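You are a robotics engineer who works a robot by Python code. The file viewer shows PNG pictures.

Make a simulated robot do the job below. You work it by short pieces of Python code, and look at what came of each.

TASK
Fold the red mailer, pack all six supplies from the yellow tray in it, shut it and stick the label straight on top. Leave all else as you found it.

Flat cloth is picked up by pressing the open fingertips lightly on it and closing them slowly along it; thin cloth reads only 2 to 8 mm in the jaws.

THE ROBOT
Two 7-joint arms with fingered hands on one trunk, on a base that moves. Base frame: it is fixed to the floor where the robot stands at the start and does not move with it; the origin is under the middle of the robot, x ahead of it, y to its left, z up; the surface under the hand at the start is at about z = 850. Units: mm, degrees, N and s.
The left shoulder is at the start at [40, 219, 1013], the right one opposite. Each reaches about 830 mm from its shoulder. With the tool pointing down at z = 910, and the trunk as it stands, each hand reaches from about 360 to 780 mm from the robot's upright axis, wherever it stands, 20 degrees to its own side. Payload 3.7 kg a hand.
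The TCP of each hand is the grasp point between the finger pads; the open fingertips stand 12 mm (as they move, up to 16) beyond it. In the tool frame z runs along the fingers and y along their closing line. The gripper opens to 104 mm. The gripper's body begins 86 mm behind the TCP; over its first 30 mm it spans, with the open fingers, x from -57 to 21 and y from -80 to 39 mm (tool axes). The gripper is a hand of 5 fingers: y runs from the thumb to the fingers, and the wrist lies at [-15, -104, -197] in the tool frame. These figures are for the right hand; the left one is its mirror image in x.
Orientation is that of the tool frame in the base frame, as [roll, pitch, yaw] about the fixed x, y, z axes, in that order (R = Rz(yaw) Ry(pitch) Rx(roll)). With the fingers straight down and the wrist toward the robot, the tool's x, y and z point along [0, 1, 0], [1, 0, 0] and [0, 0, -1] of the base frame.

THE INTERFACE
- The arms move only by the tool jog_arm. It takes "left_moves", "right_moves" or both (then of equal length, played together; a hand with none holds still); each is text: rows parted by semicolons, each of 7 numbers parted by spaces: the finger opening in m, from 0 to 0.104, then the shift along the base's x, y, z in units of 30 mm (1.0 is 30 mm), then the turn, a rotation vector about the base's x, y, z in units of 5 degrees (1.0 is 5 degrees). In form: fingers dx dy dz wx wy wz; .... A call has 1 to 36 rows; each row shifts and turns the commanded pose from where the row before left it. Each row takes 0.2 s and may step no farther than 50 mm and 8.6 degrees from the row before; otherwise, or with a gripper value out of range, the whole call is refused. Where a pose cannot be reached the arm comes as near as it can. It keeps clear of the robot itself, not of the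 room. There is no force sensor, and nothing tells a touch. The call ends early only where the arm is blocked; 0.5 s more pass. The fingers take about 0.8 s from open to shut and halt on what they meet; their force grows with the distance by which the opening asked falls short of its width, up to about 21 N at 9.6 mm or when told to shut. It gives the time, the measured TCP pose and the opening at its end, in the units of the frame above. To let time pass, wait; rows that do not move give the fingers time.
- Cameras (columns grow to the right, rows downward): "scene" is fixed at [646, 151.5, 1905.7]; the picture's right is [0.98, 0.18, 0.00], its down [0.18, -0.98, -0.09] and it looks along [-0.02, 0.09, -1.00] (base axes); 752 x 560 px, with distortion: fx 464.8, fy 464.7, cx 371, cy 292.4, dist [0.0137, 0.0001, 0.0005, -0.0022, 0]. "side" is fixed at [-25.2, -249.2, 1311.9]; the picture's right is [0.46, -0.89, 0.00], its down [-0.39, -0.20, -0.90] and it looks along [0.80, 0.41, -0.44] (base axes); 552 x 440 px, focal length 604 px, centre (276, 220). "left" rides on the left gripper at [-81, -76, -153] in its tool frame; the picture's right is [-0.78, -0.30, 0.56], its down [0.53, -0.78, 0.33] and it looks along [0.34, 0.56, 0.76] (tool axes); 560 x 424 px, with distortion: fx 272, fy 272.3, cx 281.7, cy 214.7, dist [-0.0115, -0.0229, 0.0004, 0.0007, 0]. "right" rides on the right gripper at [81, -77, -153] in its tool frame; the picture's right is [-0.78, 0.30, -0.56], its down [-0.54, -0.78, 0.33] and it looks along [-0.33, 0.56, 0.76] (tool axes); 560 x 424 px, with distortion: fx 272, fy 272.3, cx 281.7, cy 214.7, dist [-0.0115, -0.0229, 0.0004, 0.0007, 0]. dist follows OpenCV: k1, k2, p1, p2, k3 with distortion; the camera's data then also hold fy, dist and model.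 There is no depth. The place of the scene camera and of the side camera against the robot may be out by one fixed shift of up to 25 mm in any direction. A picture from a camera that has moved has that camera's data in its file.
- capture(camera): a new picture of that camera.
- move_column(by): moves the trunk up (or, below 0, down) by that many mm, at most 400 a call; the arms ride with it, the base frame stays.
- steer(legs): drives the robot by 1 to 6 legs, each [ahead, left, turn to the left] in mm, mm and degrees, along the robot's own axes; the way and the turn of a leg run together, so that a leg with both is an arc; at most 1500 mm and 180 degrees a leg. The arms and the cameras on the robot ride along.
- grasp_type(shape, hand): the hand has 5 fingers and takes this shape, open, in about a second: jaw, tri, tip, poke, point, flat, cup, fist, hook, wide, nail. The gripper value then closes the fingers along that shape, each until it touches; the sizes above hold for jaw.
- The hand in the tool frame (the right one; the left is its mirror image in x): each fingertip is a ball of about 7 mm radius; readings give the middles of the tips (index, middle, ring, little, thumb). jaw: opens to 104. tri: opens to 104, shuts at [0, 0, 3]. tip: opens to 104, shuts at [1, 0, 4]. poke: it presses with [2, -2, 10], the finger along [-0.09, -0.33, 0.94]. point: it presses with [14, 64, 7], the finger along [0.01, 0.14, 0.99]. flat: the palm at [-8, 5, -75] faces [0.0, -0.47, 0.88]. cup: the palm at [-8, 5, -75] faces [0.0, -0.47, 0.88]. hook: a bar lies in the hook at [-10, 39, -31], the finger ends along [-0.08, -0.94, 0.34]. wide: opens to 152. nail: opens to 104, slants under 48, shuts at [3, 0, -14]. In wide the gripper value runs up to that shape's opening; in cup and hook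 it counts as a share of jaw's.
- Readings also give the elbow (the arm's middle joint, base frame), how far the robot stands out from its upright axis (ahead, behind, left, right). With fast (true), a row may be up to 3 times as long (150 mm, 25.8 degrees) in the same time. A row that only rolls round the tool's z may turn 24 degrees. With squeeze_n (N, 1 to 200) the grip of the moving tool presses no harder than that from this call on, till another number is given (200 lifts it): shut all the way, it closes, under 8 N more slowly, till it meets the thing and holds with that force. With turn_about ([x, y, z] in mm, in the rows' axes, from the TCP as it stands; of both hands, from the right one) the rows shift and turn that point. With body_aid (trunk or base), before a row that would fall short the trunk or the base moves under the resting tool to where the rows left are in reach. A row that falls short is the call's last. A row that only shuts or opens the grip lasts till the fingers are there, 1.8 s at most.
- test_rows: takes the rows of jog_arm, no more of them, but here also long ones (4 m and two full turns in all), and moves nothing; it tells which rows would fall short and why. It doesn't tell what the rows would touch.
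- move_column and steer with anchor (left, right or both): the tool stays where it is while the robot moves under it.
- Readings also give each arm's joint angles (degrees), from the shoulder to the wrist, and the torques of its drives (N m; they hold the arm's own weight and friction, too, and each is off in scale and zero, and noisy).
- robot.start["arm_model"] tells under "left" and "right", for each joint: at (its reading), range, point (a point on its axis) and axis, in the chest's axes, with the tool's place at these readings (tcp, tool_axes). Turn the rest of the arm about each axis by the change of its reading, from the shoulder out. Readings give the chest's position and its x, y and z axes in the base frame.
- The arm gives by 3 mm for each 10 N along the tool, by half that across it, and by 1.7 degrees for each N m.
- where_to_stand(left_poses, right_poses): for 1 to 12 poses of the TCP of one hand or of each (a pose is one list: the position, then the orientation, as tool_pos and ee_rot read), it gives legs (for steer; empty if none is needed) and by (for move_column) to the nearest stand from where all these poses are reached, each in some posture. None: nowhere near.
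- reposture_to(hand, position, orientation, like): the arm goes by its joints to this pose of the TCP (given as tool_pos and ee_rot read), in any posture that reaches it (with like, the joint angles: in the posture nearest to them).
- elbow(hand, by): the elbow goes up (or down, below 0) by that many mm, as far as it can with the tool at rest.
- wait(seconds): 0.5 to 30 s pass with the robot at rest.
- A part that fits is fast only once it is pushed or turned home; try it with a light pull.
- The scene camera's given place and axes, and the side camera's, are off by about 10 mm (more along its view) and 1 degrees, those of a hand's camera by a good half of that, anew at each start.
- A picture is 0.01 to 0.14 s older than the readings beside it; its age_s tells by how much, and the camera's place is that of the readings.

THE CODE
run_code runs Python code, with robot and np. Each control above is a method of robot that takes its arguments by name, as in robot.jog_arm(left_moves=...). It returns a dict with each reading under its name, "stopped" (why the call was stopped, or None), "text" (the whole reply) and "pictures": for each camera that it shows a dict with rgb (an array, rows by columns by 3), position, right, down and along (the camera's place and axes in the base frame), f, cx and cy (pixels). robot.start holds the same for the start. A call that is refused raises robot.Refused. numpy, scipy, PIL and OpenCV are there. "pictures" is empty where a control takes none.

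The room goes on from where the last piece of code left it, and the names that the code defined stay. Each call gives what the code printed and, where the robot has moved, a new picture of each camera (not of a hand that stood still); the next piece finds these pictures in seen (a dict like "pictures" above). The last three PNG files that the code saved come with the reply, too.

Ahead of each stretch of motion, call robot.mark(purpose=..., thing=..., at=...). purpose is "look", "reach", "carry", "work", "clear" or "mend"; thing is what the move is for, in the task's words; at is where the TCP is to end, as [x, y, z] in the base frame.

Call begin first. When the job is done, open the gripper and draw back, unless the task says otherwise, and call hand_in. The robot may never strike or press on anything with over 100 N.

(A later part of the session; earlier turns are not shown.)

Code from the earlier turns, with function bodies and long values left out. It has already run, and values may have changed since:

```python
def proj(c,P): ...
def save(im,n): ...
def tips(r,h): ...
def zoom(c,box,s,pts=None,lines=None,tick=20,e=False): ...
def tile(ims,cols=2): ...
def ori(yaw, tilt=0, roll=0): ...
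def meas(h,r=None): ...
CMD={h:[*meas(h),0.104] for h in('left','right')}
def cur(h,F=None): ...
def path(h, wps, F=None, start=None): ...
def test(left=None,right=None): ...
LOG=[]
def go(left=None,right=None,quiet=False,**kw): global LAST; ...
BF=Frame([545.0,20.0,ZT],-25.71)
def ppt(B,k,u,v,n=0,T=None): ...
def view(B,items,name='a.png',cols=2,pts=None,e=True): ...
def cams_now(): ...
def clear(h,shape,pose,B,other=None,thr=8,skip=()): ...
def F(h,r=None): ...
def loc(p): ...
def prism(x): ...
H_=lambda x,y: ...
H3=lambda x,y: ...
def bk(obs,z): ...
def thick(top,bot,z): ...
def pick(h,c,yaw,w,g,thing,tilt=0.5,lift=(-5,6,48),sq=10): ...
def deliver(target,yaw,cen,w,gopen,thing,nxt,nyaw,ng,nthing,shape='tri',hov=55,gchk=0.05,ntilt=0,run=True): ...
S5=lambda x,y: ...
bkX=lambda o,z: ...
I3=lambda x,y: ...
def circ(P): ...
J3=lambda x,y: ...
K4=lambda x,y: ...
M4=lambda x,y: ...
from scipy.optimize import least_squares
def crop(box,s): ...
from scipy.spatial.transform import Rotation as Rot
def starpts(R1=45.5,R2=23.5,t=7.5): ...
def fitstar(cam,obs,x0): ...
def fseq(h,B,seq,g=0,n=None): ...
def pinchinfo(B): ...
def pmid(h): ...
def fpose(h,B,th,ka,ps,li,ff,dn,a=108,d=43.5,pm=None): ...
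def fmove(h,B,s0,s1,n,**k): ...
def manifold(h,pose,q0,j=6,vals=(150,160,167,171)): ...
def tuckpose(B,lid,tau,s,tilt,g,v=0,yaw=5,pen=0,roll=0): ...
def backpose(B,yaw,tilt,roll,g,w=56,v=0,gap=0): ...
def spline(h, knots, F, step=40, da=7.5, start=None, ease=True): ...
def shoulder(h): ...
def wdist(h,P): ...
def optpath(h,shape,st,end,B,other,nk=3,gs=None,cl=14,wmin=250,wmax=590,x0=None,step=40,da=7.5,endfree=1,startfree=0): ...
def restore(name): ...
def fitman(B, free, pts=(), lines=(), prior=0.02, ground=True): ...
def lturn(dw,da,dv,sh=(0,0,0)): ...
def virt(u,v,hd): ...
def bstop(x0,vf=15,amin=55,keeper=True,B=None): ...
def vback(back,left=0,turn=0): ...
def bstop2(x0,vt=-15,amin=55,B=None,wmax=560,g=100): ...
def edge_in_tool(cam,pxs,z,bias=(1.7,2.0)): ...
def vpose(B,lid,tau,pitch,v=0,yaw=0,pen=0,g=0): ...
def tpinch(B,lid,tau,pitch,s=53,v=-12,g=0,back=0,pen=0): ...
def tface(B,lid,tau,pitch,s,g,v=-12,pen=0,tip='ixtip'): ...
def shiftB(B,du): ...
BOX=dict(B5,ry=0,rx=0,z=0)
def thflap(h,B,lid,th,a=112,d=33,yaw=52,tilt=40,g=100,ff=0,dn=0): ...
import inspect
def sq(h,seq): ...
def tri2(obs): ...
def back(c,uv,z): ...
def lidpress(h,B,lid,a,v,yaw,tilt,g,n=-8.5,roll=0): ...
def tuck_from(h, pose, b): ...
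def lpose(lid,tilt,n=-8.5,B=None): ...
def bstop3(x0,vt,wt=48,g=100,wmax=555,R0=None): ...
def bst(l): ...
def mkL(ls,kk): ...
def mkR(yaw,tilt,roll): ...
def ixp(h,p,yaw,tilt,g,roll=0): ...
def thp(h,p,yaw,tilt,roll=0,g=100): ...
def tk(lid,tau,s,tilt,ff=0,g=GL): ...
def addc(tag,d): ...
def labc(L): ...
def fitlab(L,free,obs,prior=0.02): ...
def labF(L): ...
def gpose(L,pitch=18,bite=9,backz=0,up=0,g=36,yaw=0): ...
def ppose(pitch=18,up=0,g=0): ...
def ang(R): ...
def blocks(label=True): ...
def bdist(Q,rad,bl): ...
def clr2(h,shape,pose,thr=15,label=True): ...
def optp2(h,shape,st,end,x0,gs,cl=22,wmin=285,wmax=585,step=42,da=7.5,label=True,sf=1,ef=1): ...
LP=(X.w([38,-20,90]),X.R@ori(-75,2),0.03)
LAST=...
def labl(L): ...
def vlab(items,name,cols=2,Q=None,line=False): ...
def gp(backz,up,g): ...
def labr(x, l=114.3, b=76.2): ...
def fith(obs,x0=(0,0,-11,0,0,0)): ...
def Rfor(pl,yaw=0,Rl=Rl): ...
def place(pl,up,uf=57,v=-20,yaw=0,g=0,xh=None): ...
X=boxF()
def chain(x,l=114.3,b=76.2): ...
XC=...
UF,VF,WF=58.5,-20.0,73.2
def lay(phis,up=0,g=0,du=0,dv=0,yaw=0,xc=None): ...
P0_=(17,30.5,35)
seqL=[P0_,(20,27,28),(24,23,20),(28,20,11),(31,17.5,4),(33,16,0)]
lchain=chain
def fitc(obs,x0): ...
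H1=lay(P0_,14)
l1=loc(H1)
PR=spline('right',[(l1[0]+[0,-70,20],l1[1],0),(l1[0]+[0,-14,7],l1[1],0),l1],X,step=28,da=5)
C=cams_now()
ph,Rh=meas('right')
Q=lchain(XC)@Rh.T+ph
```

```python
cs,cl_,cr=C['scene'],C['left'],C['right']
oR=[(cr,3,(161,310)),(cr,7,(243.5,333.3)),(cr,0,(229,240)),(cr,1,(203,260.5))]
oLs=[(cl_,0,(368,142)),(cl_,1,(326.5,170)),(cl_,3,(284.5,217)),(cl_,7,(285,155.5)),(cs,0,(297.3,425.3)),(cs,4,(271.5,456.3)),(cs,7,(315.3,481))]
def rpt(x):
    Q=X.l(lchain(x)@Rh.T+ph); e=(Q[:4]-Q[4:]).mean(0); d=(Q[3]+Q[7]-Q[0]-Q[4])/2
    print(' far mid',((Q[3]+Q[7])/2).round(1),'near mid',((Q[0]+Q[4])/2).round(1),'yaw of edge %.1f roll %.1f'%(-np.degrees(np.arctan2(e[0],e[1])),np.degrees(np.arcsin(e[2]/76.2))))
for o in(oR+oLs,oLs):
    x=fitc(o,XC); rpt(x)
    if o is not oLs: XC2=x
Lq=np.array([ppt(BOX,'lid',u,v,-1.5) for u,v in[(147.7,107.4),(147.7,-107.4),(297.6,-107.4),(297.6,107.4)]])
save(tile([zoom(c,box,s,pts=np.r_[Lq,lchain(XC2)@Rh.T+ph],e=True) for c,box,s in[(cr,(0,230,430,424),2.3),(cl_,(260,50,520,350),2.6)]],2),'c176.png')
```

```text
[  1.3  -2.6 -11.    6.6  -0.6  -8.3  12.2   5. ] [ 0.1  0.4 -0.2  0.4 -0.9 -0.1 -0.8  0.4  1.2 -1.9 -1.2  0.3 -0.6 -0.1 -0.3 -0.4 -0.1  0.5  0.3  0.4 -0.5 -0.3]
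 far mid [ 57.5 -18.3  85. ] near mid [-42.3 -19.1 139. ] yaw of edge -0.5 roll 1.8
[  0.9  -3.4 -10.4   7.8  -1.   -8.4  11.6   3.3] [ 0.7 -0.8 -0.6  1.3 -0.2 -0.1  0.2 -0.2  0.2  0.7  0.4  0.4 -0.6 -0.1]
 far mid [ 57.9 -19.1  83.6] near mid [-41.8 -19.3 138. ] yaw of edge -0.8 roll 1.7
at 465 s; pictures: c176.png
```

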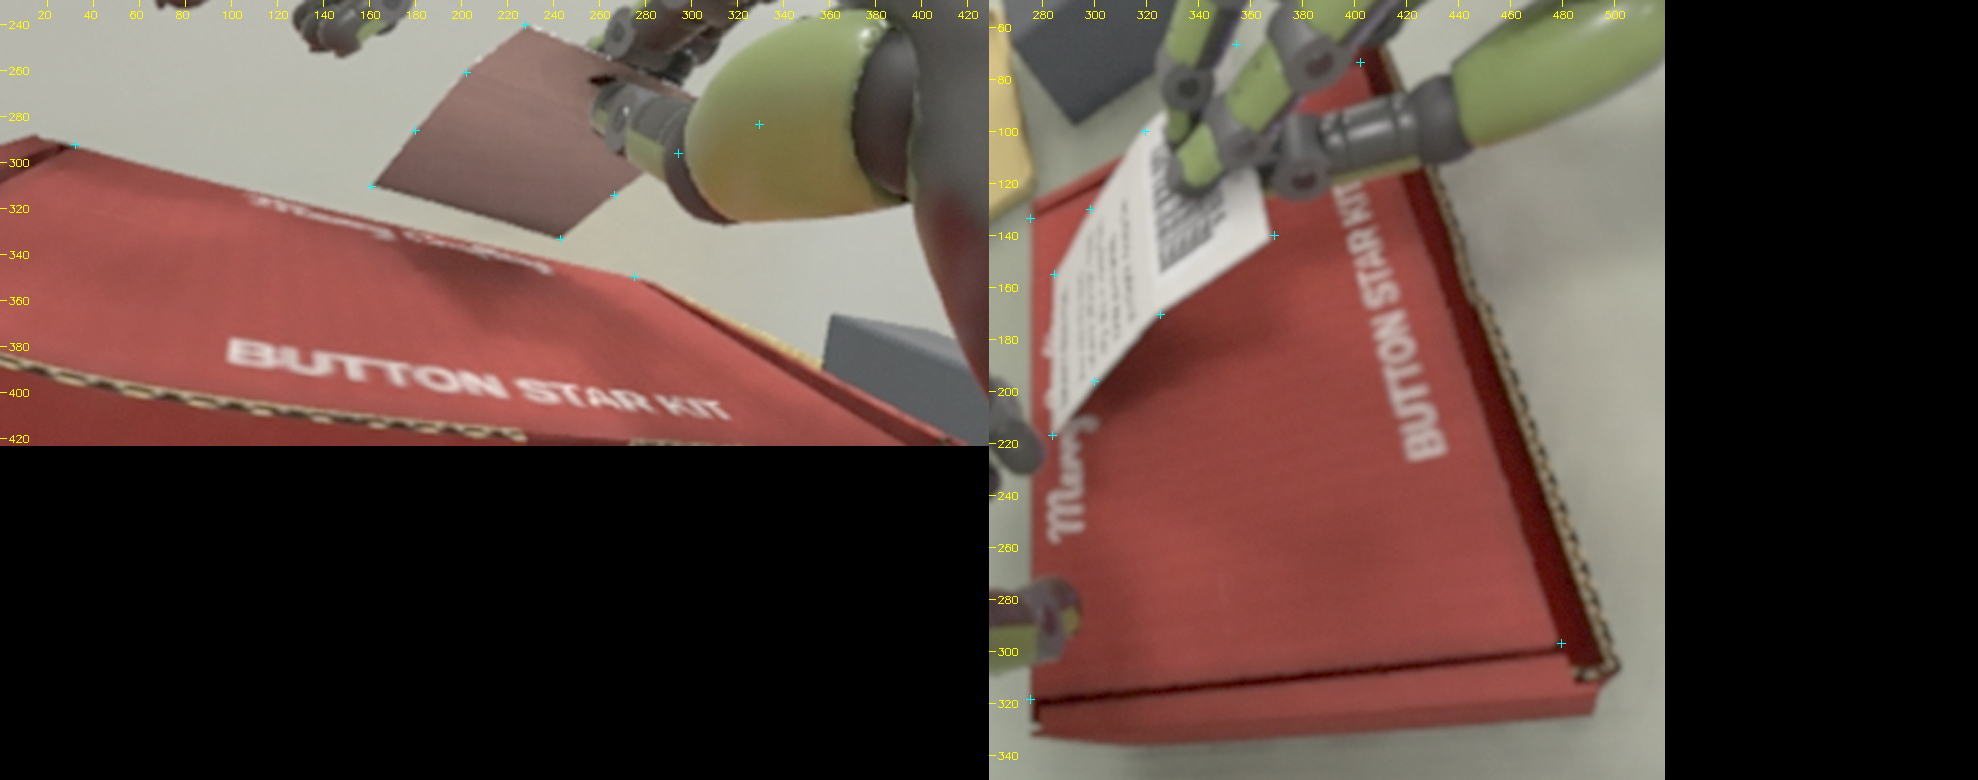

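```python
XC=XC2.copy()
def lay(phis,up=0,g=0,du=0,dv=0,yaw=0.3):
    R=Rfor(phis[0],yaw,Rot.from_rotvec(np.radians(XC[3:6])).as_matrix()); a=np.radians(phis)
    ne=np.array([UF+du-38.1*np.cos(a).sum(),VF+dv,WF+up+38.1*np.sin(a).sum()])
    return (X.w(ne)-R@np.array(XC[:3])-BF.R@np.array([2.6,-2.4,1.4]),R,g/1000)
P0_=(18.5,30.7,35.7)
PR=[lay(P0_,7),lay(P0_,2.5),lay(P0_,0),lay((21,27.5,29)),lay((24.5,24,21)),lay((28,21,12.5)),lay((31,19,5.5)),lay((33.5,17.5,0.5))]
print(X.l(CMD['right'][0]).round(1))
for p in PR: print(X.l(p[0]).round(1),clear('right','tri',p,BOX,thr=12))
t=test(right=PR)
if 'every row' in t:
    robot.mark(purpose='carry',thing='label',at=PR[-1][0].tolist())
    go(right=PR); print(LAST['right_fingertips'])
    C=cams_now(); ph,Rh=meas('right')
    TG=X.w(np.array([[58.8,18.1,73],[58.8,-58.1,73],[-55.5,-58.1,70.5],[-55.5,18.1,70.5]]))
    save(tile([zoom(c,box,s,lines=[TG[[0,1,2,3,0]]],e=True) for c,box,s in[(C['right'],(130,180,330,350),4.5),(C['left'],(270,80,470,250),4.5),(C['scene'],(240,390,370,510),7)]],2),'c177.png')
```

```text
[-34.4 -18.3 137.4]
[-32.8 -19.3 132.7] {}
[-32.8 -19.3 128.2] {}
[-32.8 -19.3 125.7] {}
[-35.6 -19.3 121.1] {}
[-38.1 -19.3 115.7] {}
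[-39.5 -19.3 109.8] {'fw': (9, 'th1'), 'lid': (12, 'th2')}
[-39.8 -19.3 105.1] {'fw': (7, 'th1'), 'lid': (9, 'th2'), 'tuck': (11, 'th2')}
[-39.5 -19.3 101.8] {'fw': (5, 'th1'), 'lid': (7, 'th2'), 'tuck': (9, 'th2')}
8 rows: every row is in reach
right fingertips at the last pose, as now bent (base frame): [[536.0, -87.0, 955.0], [527.0, -103.0, 954.0], [461.0, -84.0, 975.0], [451.0, -93.0, 975.0], [527.0, -90.0, 945.0]]
t 466.5
left tcp [111.7 -18.8 133.9] err [-1.1  1.  -1.1] [0.  0.3 0. ] g 31.3 q [ 88.  19. -95.  60. 127. -63. -65.]
right tcp [  31.8 -109.1  102.8] err [ 0.9 -2.1  1. ] [ 0.1 -0.2  0.4] g 0.0 q [  4.   0. -55. 100.  85.  82. -93.]
[[8.8, 3.5, 4.1], [-9.3, 5.3, 3.8], [-25.1, -5.4, -64.8], [-37.4, -4.8, -68.8], [1.4, -7.5, 3.2]]
at 466 s; pictures: scene, right, side, c177.png
```

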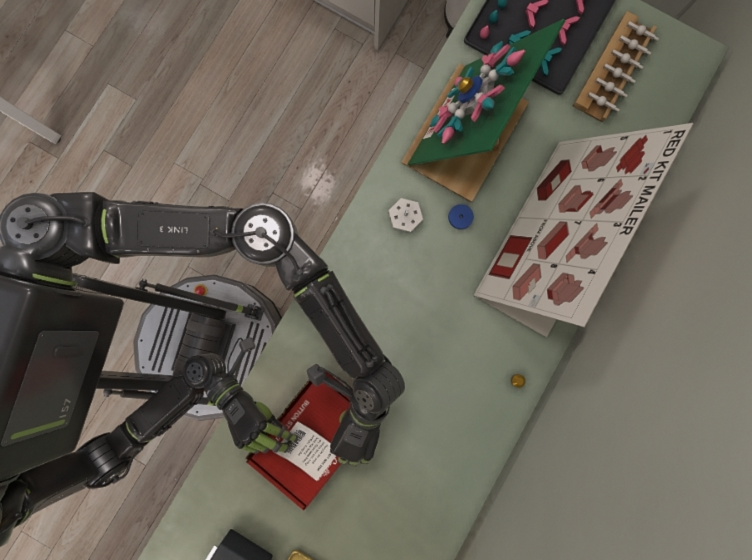

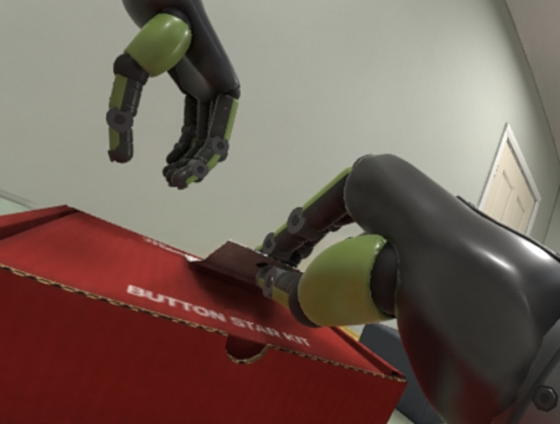

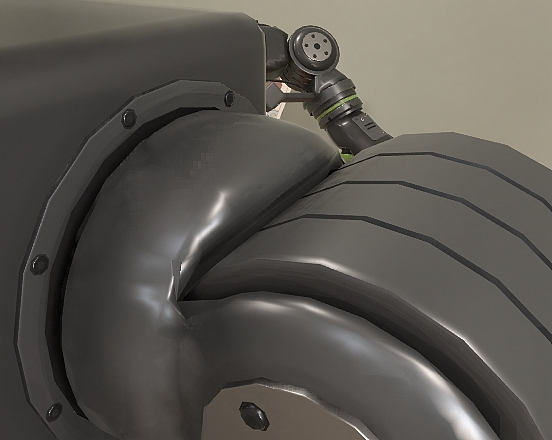

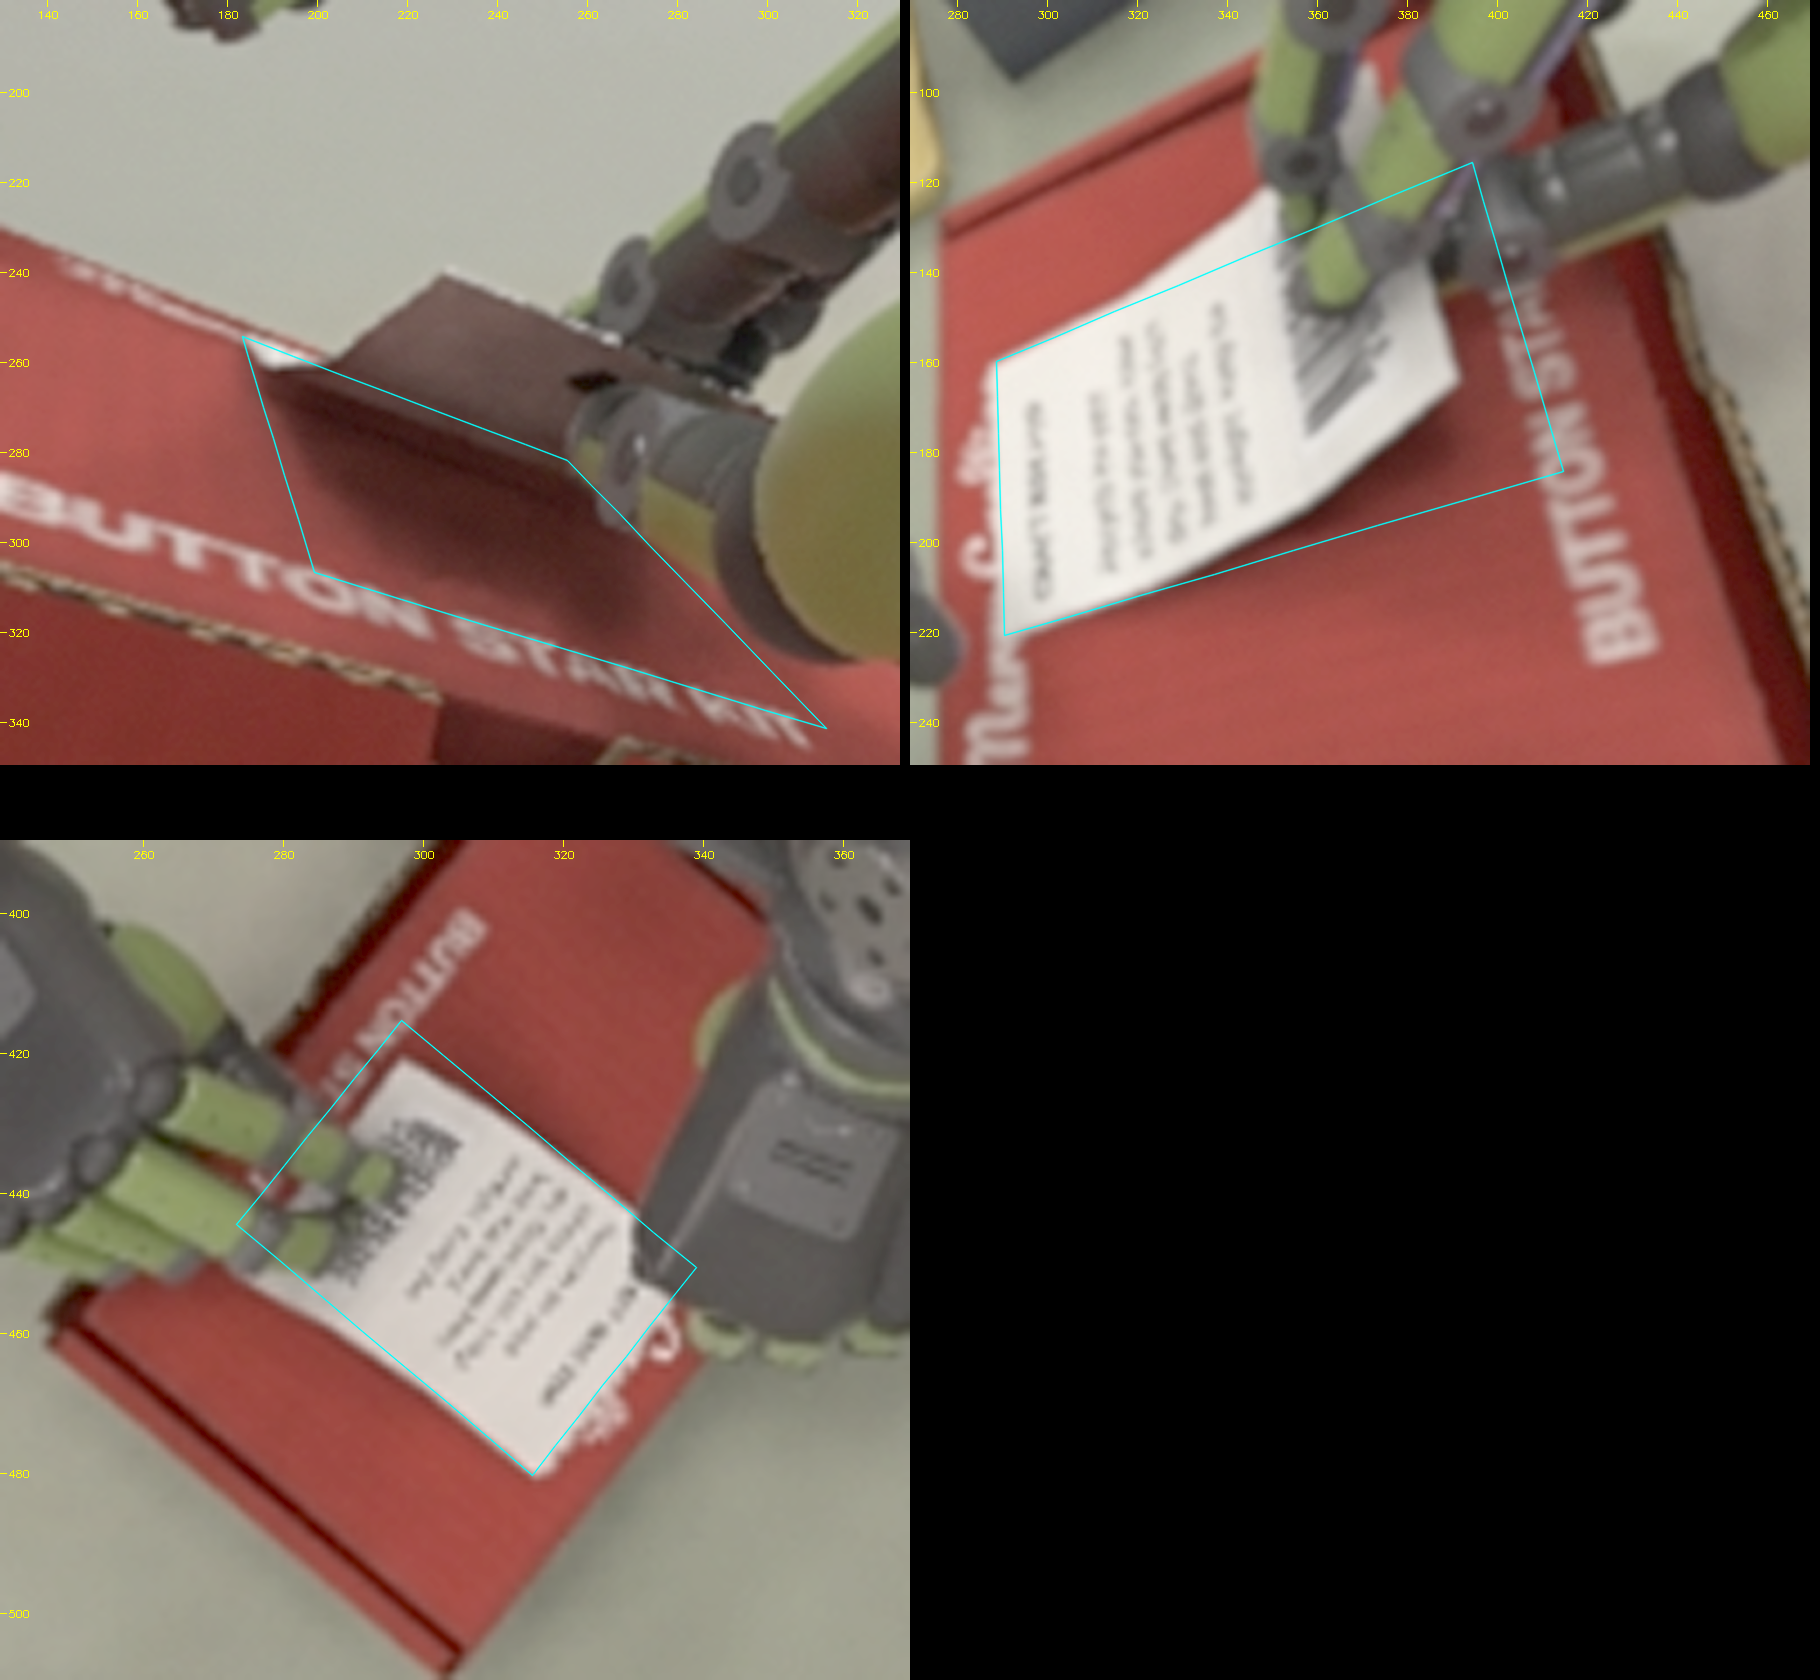

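```python
def lp(u,w,v=-20,yaw=-75): return (np.array([u,v,w],float),ori(yaw,2),30)
PL=spline('left',[lp(37,116,18,-74),lp(37,95,-17),lp(37,88)],X,step=26,da=5,ease=False)
PL+=path('left',[(*lp(37,84),4),(*lp(37,81),3)],X,start=lp(37,88))
for p in PL: print(X.l(p[0]).round(),clear('left','jaw',p,BOX,other=('right','tri',(*meas('right'),0)),thr=20))
t=test(left=PL)
if 'every row' in t:
    Fa=F('left')
    robot.mark(purpose='work',thing='label',at=PL[-1][0].tolist())
    go(left=PL); print(X.l(tips(LAST,'left')).round(1).tolist(),F('left')-Fa)
    C=cams_now()
    save(tile([zoom(c,box,s,lines=[TG[[0,1,2,3,0]]],e=True) for c,box,s in[(C['right'],(130,150,330,350),4),(C['left'],(230,130,480,360),3.6)]],2),'c178.png')
```

```text
[ 37.  53. 128.] {}
[ 37.  33. 121.] {}
[ 37.  12. 114.] {}
[ 37.  -8. 104.] {}
[ 37. -20.  88.] {'bw': (11, 'ringtip'), 'lid': (5, 'thtip')}
[ 37. -20.  84.] {'bw': (7, 'ringtip'), 'lid': (1, 'thtip')}
[ 37. -20.  81.] {'bw': (4, 'ringtip'), 'lid': (-2, 'thtip')}
7 rows: every row is in reach
left fingertips at the last pose, as now bent (base frame): [[581.0, -147.0, 926.0], [597.0, -152.0, 927.0], [613.0, -156.0, 931.0], [627.0, -161.0, 943.0], [597.0, -105.0, 926.0]]
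t 468.3
left tcp [ 107.2 -112.    85.9] err [-0.  -0.1  4.9] [0.4 0.4 0.2] g 31.9 q [ 84.   8. -99.  61. 123. -55. -59.]
right tcp [  32.  -109.3  102.5] err [ 1.1 -2.2  0.7] [-0.1 -0.3  0.3] g 0.0 q [  4.   0. -55. 100.  85.  82. -93.]
[[35.9, -42.0, 82.1], [52.8, -38.4, 82.5], [69.0, -34.9, 86.1], [84.1, -32.6, 98.3], [31.1, 3.6, 82.2]] [  2.5  -2.4 -10.4]
at 468 s; pictures: scene, left, side, c178.png
```

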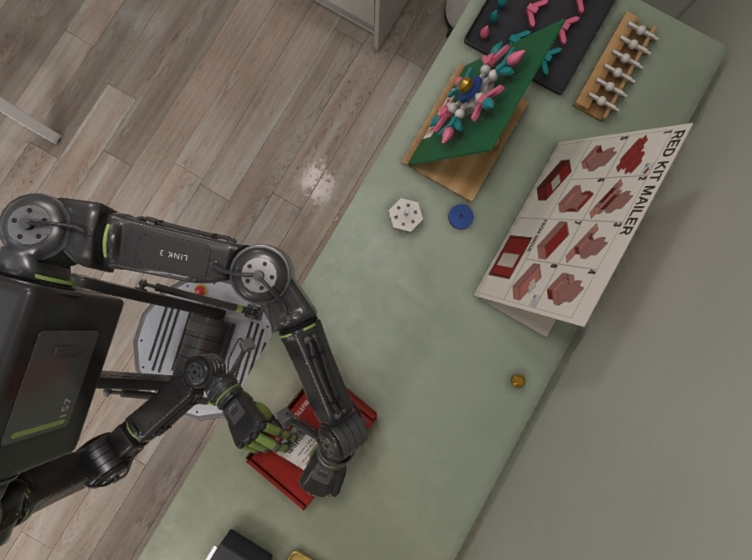

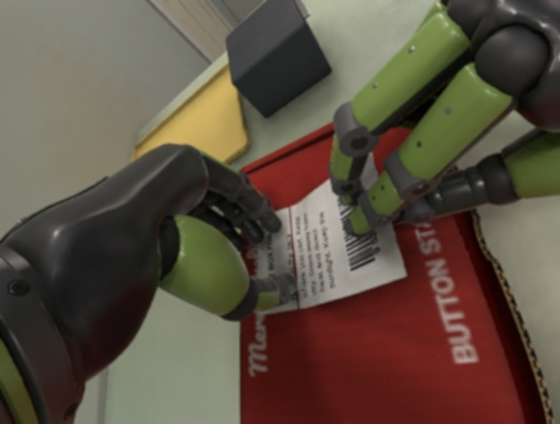

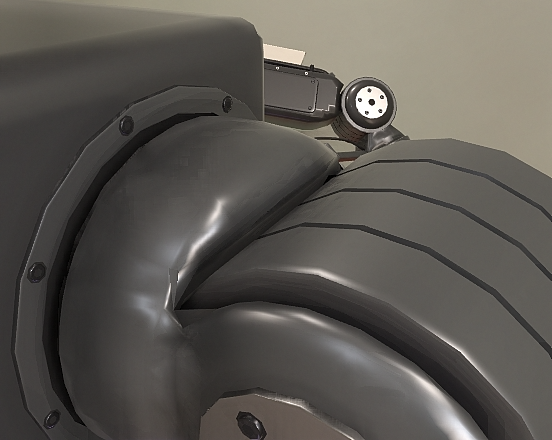

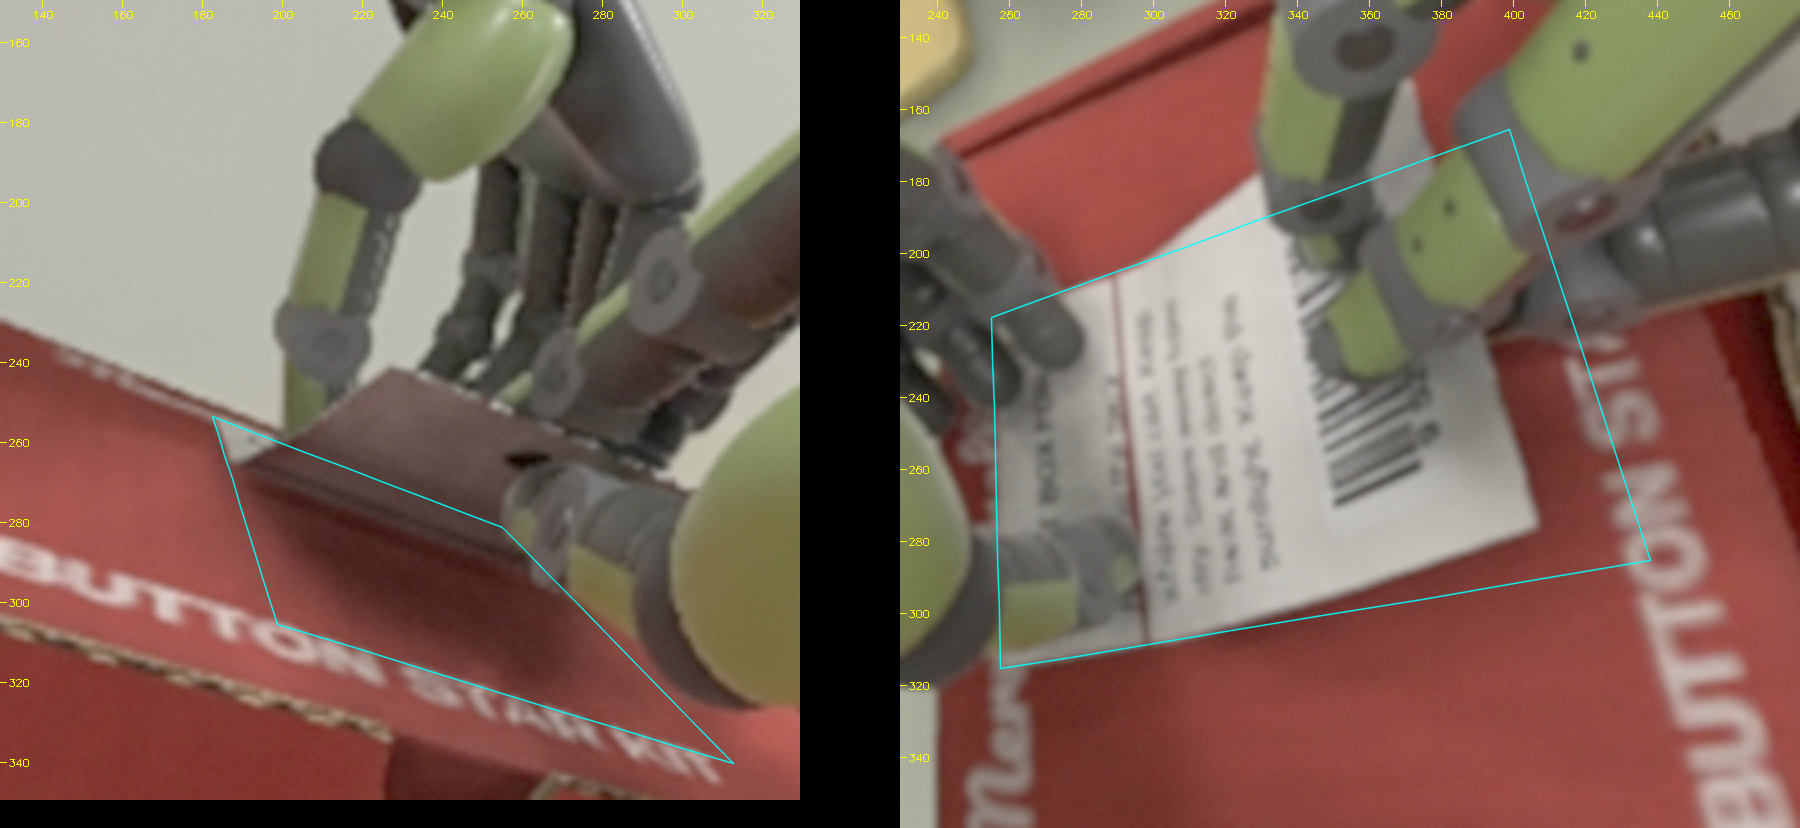

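```python
p0,R0_,_=cur('right',X)
PR=[(X.w(p0+d),X.R@R0_,g/1000) for d,g in[((0,0,2.5),12),((-5,0,2.5),12),((-13,0,1.5),12),((-24,0,1.5),12),((-38,-1,4),16),((-52,-8,12),28)]]
for p in PR: print(X.l(p[0]).round(),clear('right','tri',p,BOX,other=('left','jaw',CMD['left']),thr=12))
print(wdist('right',PR)); t=test(right=PR)
if 'every row' in t:
    robot.mark(purpose='clear',thing='label',at=PR[-1][0].tolist())
    go(right=PR)
    C=cams_now()
    save(tile([zoom(c,box,s,lines=[TG[[0,1,2,3,0]]],e=True) for c,box,s in[(C['right'],(130,150,330,350),4),(C['left'],(230,130,480,360),3.6)]],2),'c179.png')
```

```text
[-40. -19. 104.] {'fw': (5, 'th1'), 'lid': (7, 'th2'), 'tuck': (8, 'th2')}
[-45. -19. 104.] {'fw': (5, 'th1'), 'lid': (7, 'th2'), 'tuck': (8, 'th2')}
[-53. -19. 103.] {'fw': (3, 'th2'), 'lid': (8, 'th2'), 'tuck': (9, 'th2')}
[-64. -19. 103.] {'fw': (6, 'th2'), 'lid': (11, 'th2')}
[-78. -20. 106.] {'fw': (11, 'th2')}
[-92. -27. 114.] {}
[425, 424, 423, 421, 417, 406]
6 rows: every row is in reach
right fingertips at the last pose, as now bent (base frame): [[486.0, -69.0, 967.0], [478.0, -85.0, 967.0], [412.0, -66.0, 987.0], [402.0, -75.0, 987.0], [478.0, -72.0, 957.0]]
t 470.7
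left tcp [ 105.  -116.4   85. ] err [-2.2 -4.5  4. ] [0.  0.4 0.2] g 29.1 q [ 84.   8. -99.  61. 123. -55. -59.]
right tcp [ -18.  -114.   115.6] err [ 3.5 -1.9  1.8] [ 0.  -0.3  0.4] g 25.9 q [ -1.  -1. -60. 105.  80.  86. -96.]
at 471 s; pictures: scene, right, side, c179.png
```

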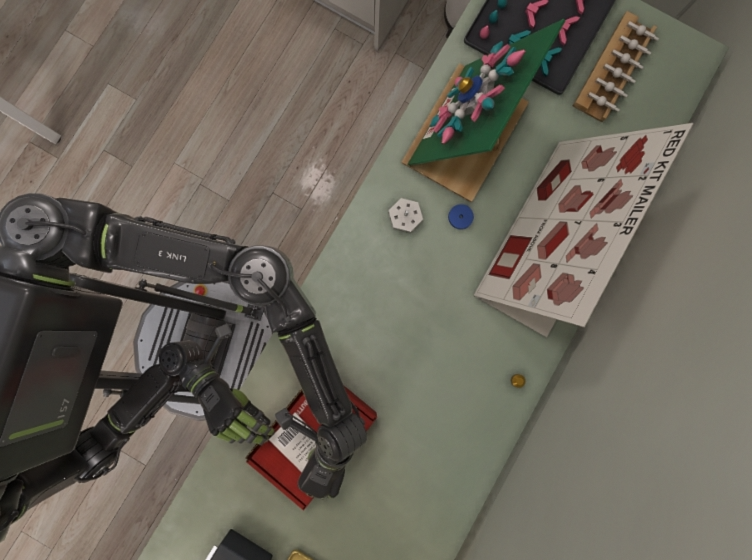

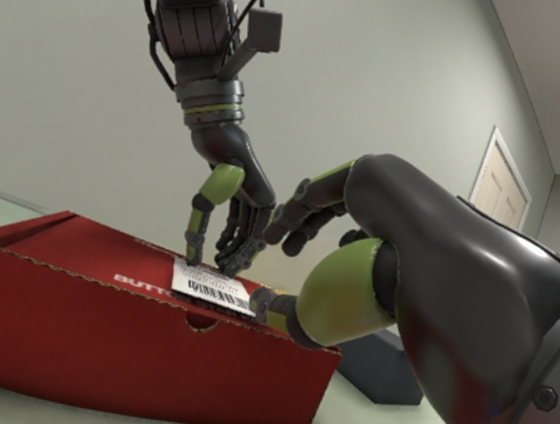

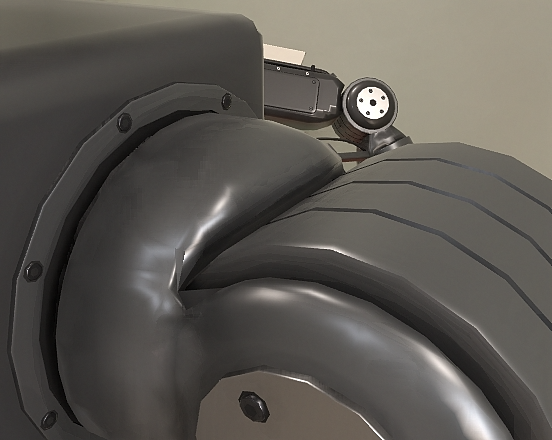

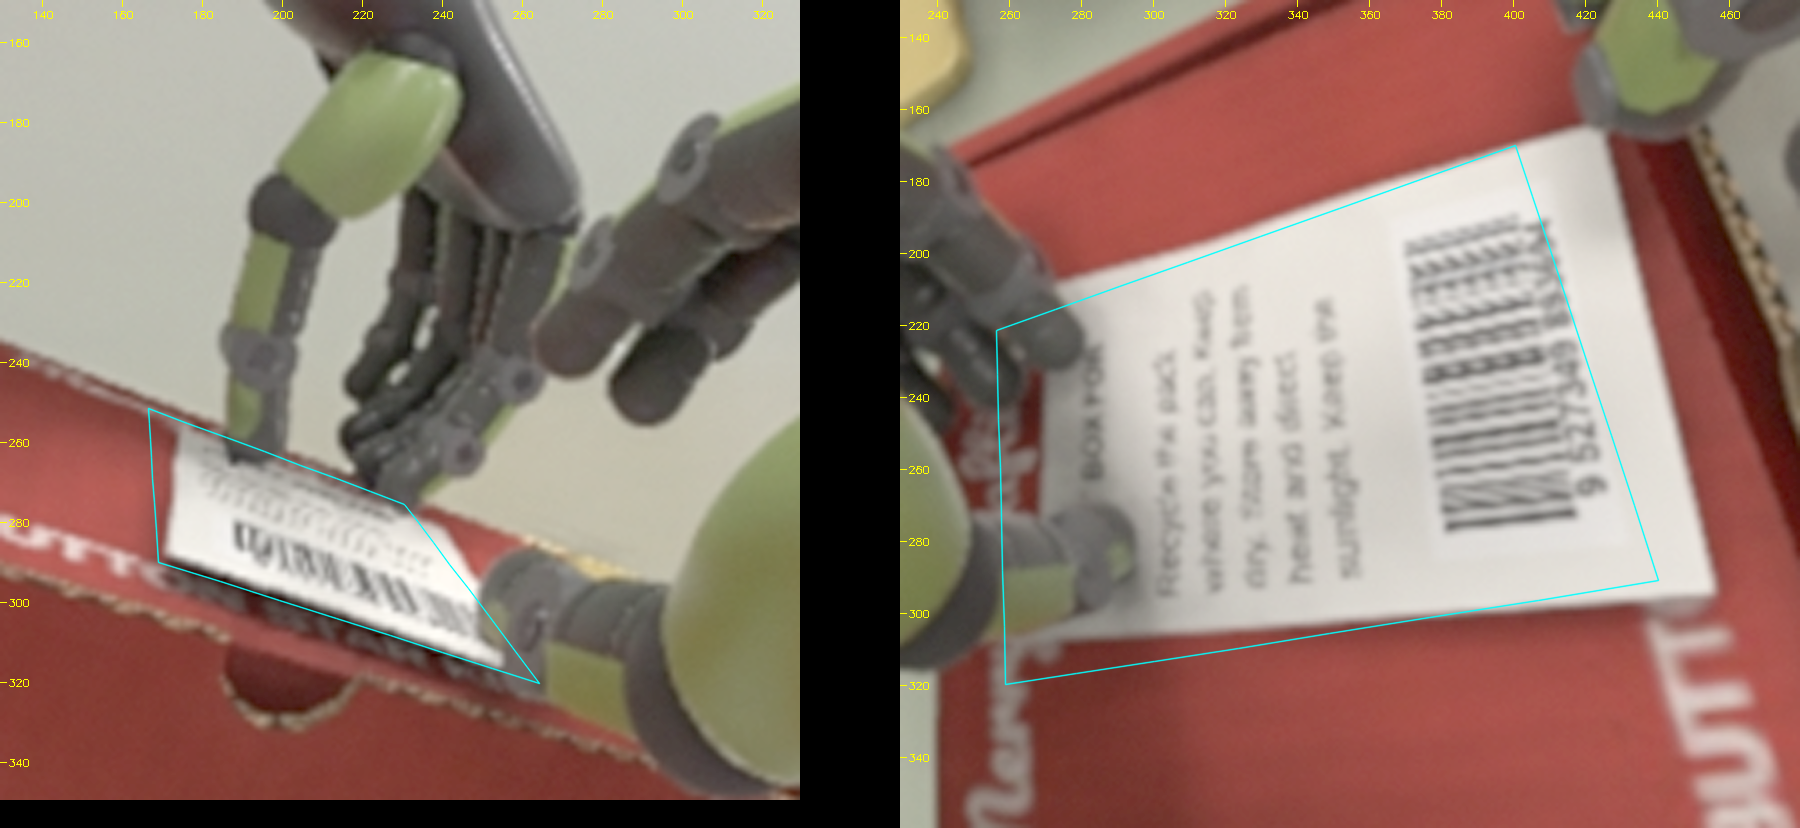

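```python
view(None,[(C['left'],(225,110,500,350),4.2),(C['scene'],(240,385,380,515),5.5)],'c180.png',2)
view(None,[(C['right'],(100,220,300,350),7)],'c181.png',1)
print(X.l(tips(LAST,'left')).round(1).tolist(),F('left')-Fa, LAST['chest position'],LAST['chest axes'],LOG[-2]['chest position'],LOG[-2]['chest axes'])
print(LAST['text'])
```

```text
[[33.9, -46.6, 81.3], [50.8, -42.9, 81.7], [67.0, -39.4, 85.3], [82.1, -37.0, 97.5], [30.0, -4.5, 81.7]] [  2.9   2.7 -10.8] [88.6, -1.5, 1220.4] [[0.9955, -0.0946, -0.0002], [0.0946, 0.9955, 0.0001], [0.0002, -0.0002, 1.0]] [89.2, -1.1, 1219.1] [[0.9955, -0.0943, -0.0013], [0.0943, 0.9955, -0.0005], [0.0013, 0.0004, 1.0]]
clock: 470.7
left_tool_pos: [589.1, -130.4, 935.0]
left_ee_rot: [178.1, 0.4, -13.7]
left_grip_width: 29.1
left_shape: jaw
left_fingertips: [[-6.8, 20.8, 4.4], [10.5, 21.7, 3.9], [27.0, 22.7, 0.3], [42.1, 24.7, -12.0], [0.4, -20.8, 2.6]]
left_joint angles: [84.3, 8.1, -98.8, 60.6, 123.2, -54.6, -59.1]
left_joint torques: [12.61, 2.43, 1.67, -1.56, -0.96, 0.2, -0.18]
left_elbow: [464.3, 207.1, 1186.2]
right_tool_pos: [479.3, -74.9, 965.6]
right_ee_rot: [116.8, -7.6, 58.2]
right_grip_width: 25.9
right_shape: tri
right_fingertips: [[9.3, 20.6, 3.9], [-9.0, 20.3, 4.4], [-25.5, -7.0, -54.9], [-35.5, -7.9, -61.8], [0.6, -21.9, 2.9]]
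right_joint angles: [-0.7, -0.6, -60.5, 104.6, 79.7, 85.5, -96.5]
right_joint torques: [3.13, -6.62, -0.37, 6.55, -1.42, -0.15, 0.09]
right_elbow: [113.6, -204.5, 905.2]
right joints allow a turn about the tool's z of: [20.0, -100.0]
trunk travel left (down, up): [-458.0, 13.0]
robot x, y, heading: [88.8, -4.3, -5.2]
stands out: [599.0, 300.0, 316.0, 282.0]
chest position: [88.6, -1.5, 1220.4]
chest axes: [[0.9955, -0.0946, -0.0002], [0.0946, 0.9955, 0.0001], [0.0002, -0.0002, 1.0]]
at 471 s; pictures: c181.png
```

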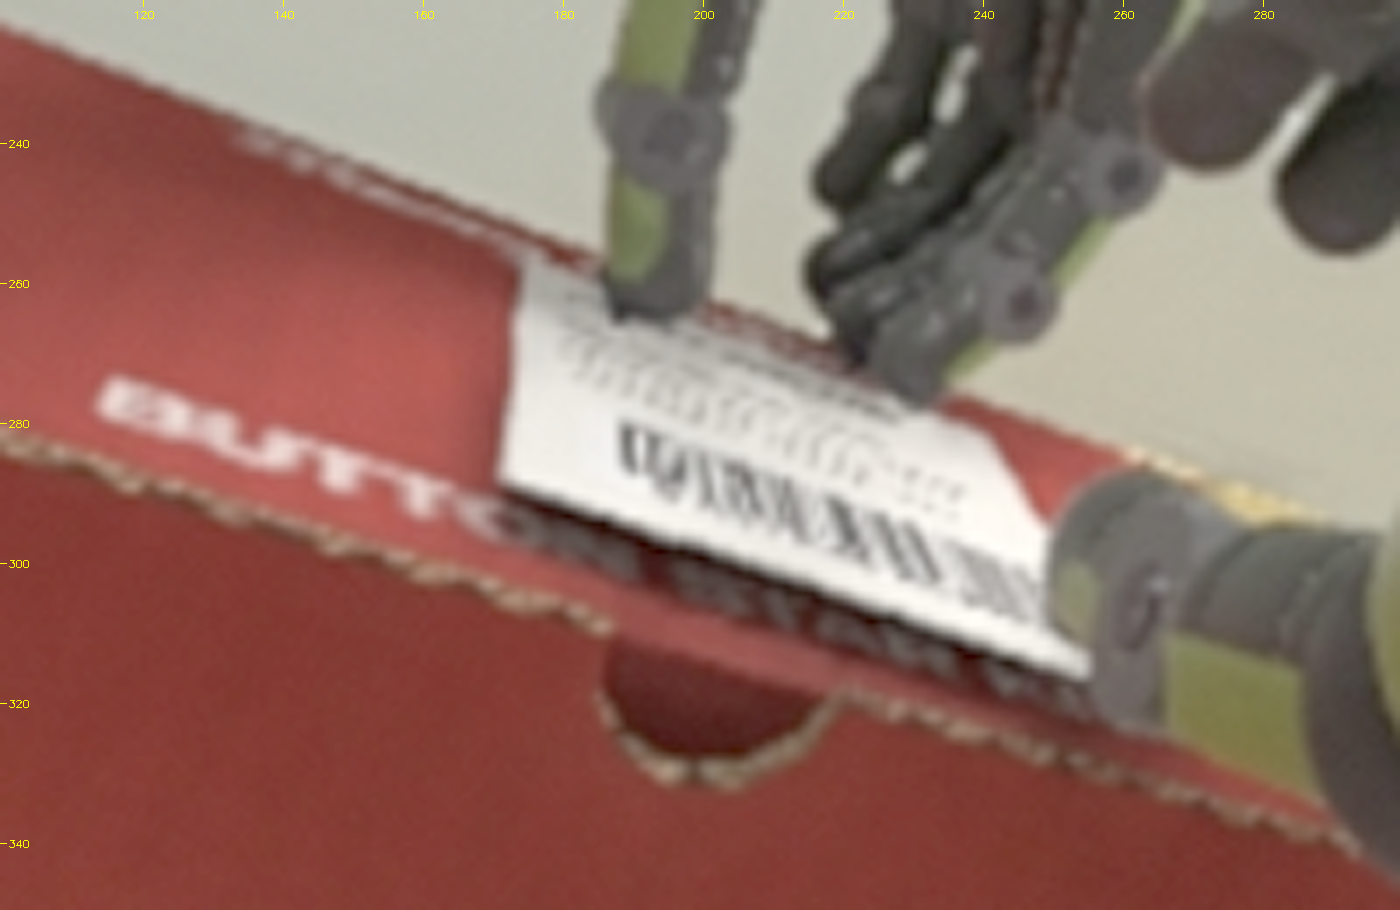

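View /workdir/runs/start0/c180.png

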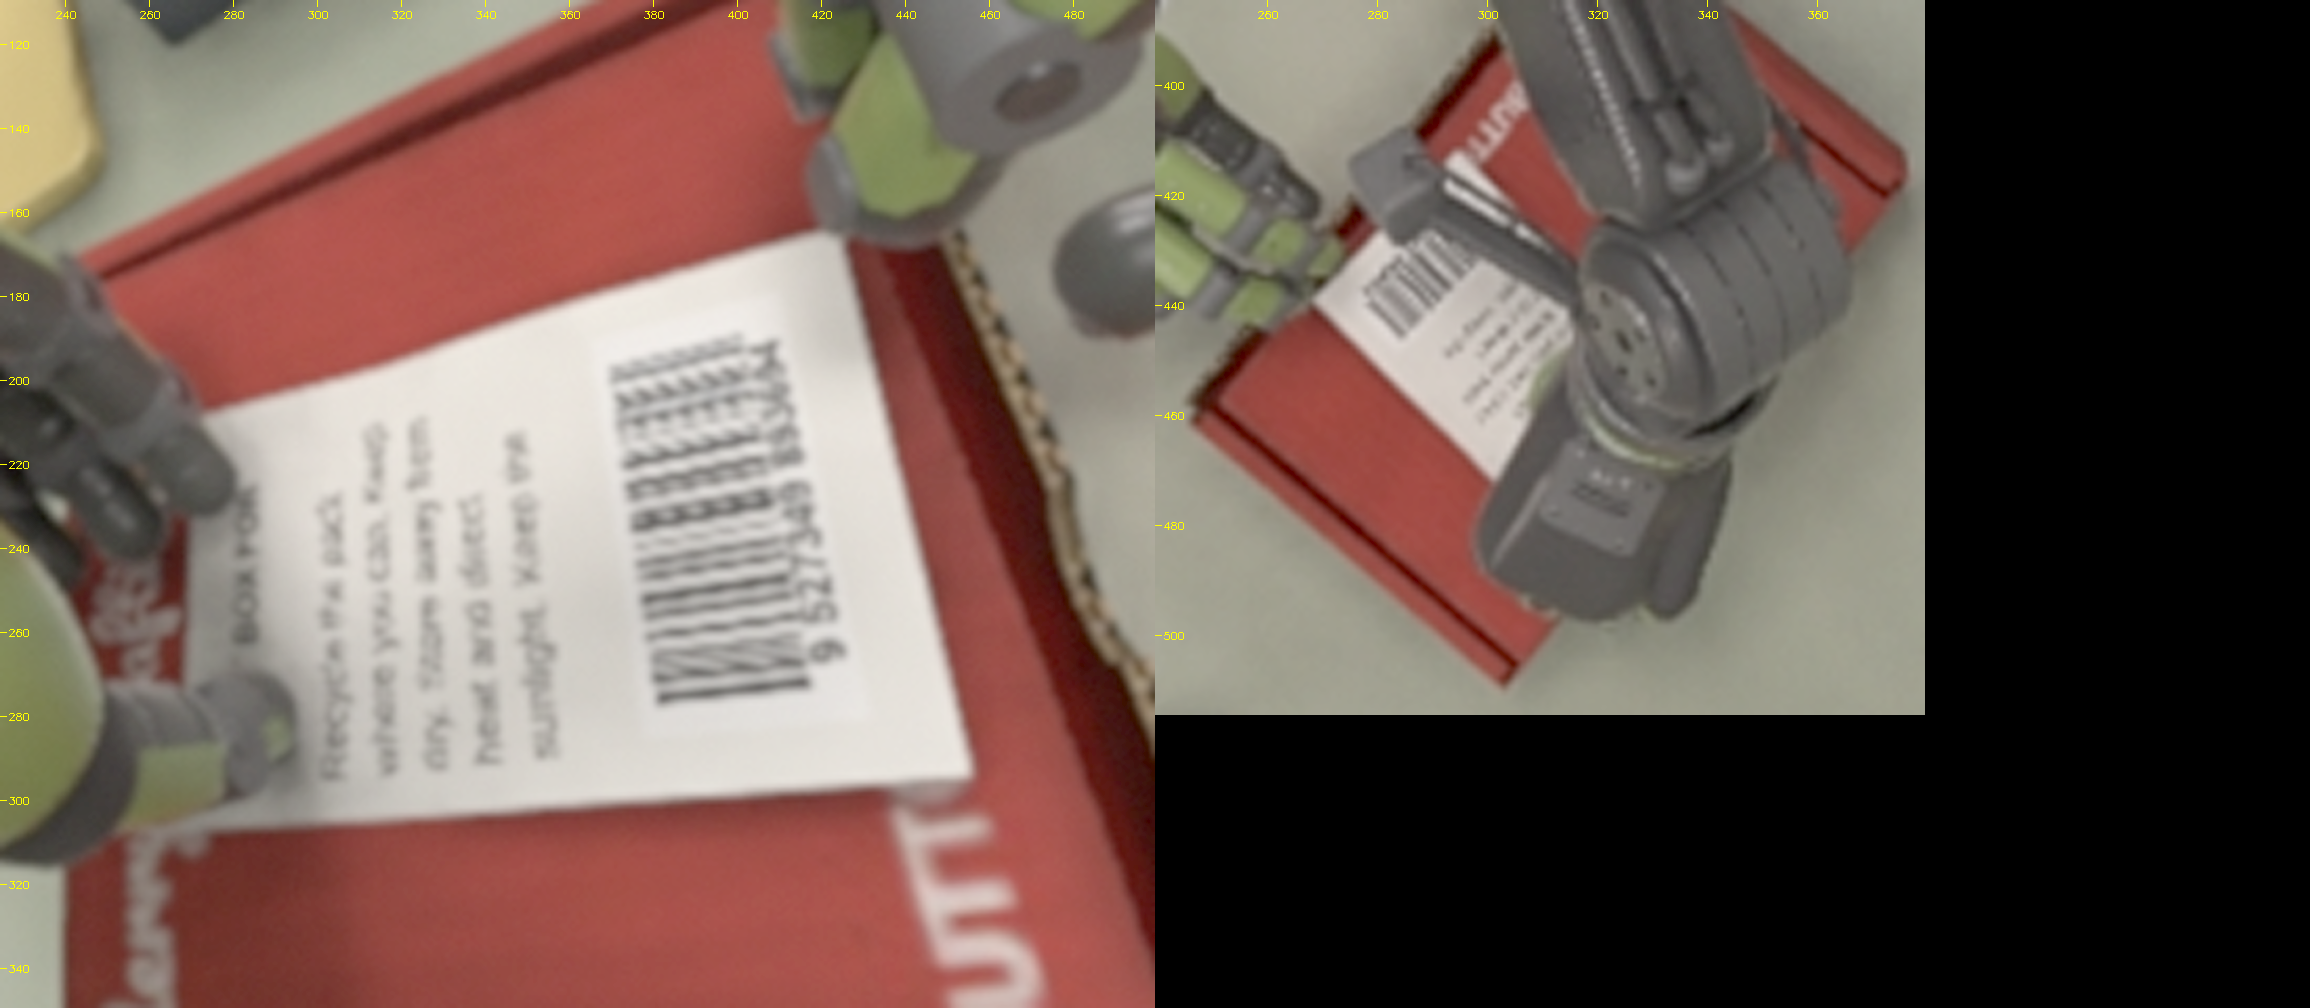

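```python
cs,cl_,cr=C['scene'],C['left'],C['right']
for n,o in dict(NL=[(cl_,(456,294.3)),(cr,(170.5,288.3)),(cs,(295.3,411.5))],NR=[(cl_,(425.3,163.5)),(cr,(255.7,316.7)),(cs,(268.3,439))],FL=[(cl_,(267.5,307.5)),(cr,(174,257.3))]).items():
    p,e=tri2(o); print(n,X.l(p).round(1),e)
for q in [(269,235),(268.5,270),(275,207.5),(300,201),(275,307),(300,306),(350,302.5)]: print(q,X.l(back(cl_,[q],850+73.5)[0]).round(1))
for q in [(268.3,439),(285,455.5),(300,470.5)]: print('s',q,X.l(back(cs,[q],850+75)[0]).round(1))
Lq=np.array([ppt(BOX,'lid',u,v,-1.5) for u,v in[(147.7,107.4),(147.7,-107.4),(297.6,-107.4),(297.6,107.4)]])
save(tile([zoom(c,box,s,lines=[Lq[[0,1,2,3,0]]],e=True) for c,box,s in[(cs,(240,385,380,515),5),(cl_,(220,100,560,424),2.6)]],2),'c182.png')
```

```text
NL [-62.6  21.1  73.6] [array([ 1.3, -1.1]), array([-3.2, -0.5]), array([-0.3,  0.8])]
NR [-68.9 -49.9  76.8] [array([0., 4.]), array([9.4, 0.5]), array([ 2. , -1.2])]
FL [52.2 10.2 71.3] [array([-0. , -0.9]), array([-0.6, -0.2])]
(269, 235) [ 46.5 -42.1  73.5]
(268.5, 270) [ 48.4 -14.8  73.5]
(275, 207.5) [ 39.4 -63.9  73.5]
(300, 201) [ 16.6 -61.2  73.5]
(275, 307) [44.4 11.8 73.5]
(300, 306) [25.  13.9 73.5]
(350, 302.5) [-8.2 16.8 73.5]
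s (268.3, 439) [-70.7 -54.9  75. ]
s (285, 455.5) [-22.3 -58.8  75. ]
s (300, 470.5) [ 21.2 -62.5  75. ]
at 471 s; pictures: c182.png
```

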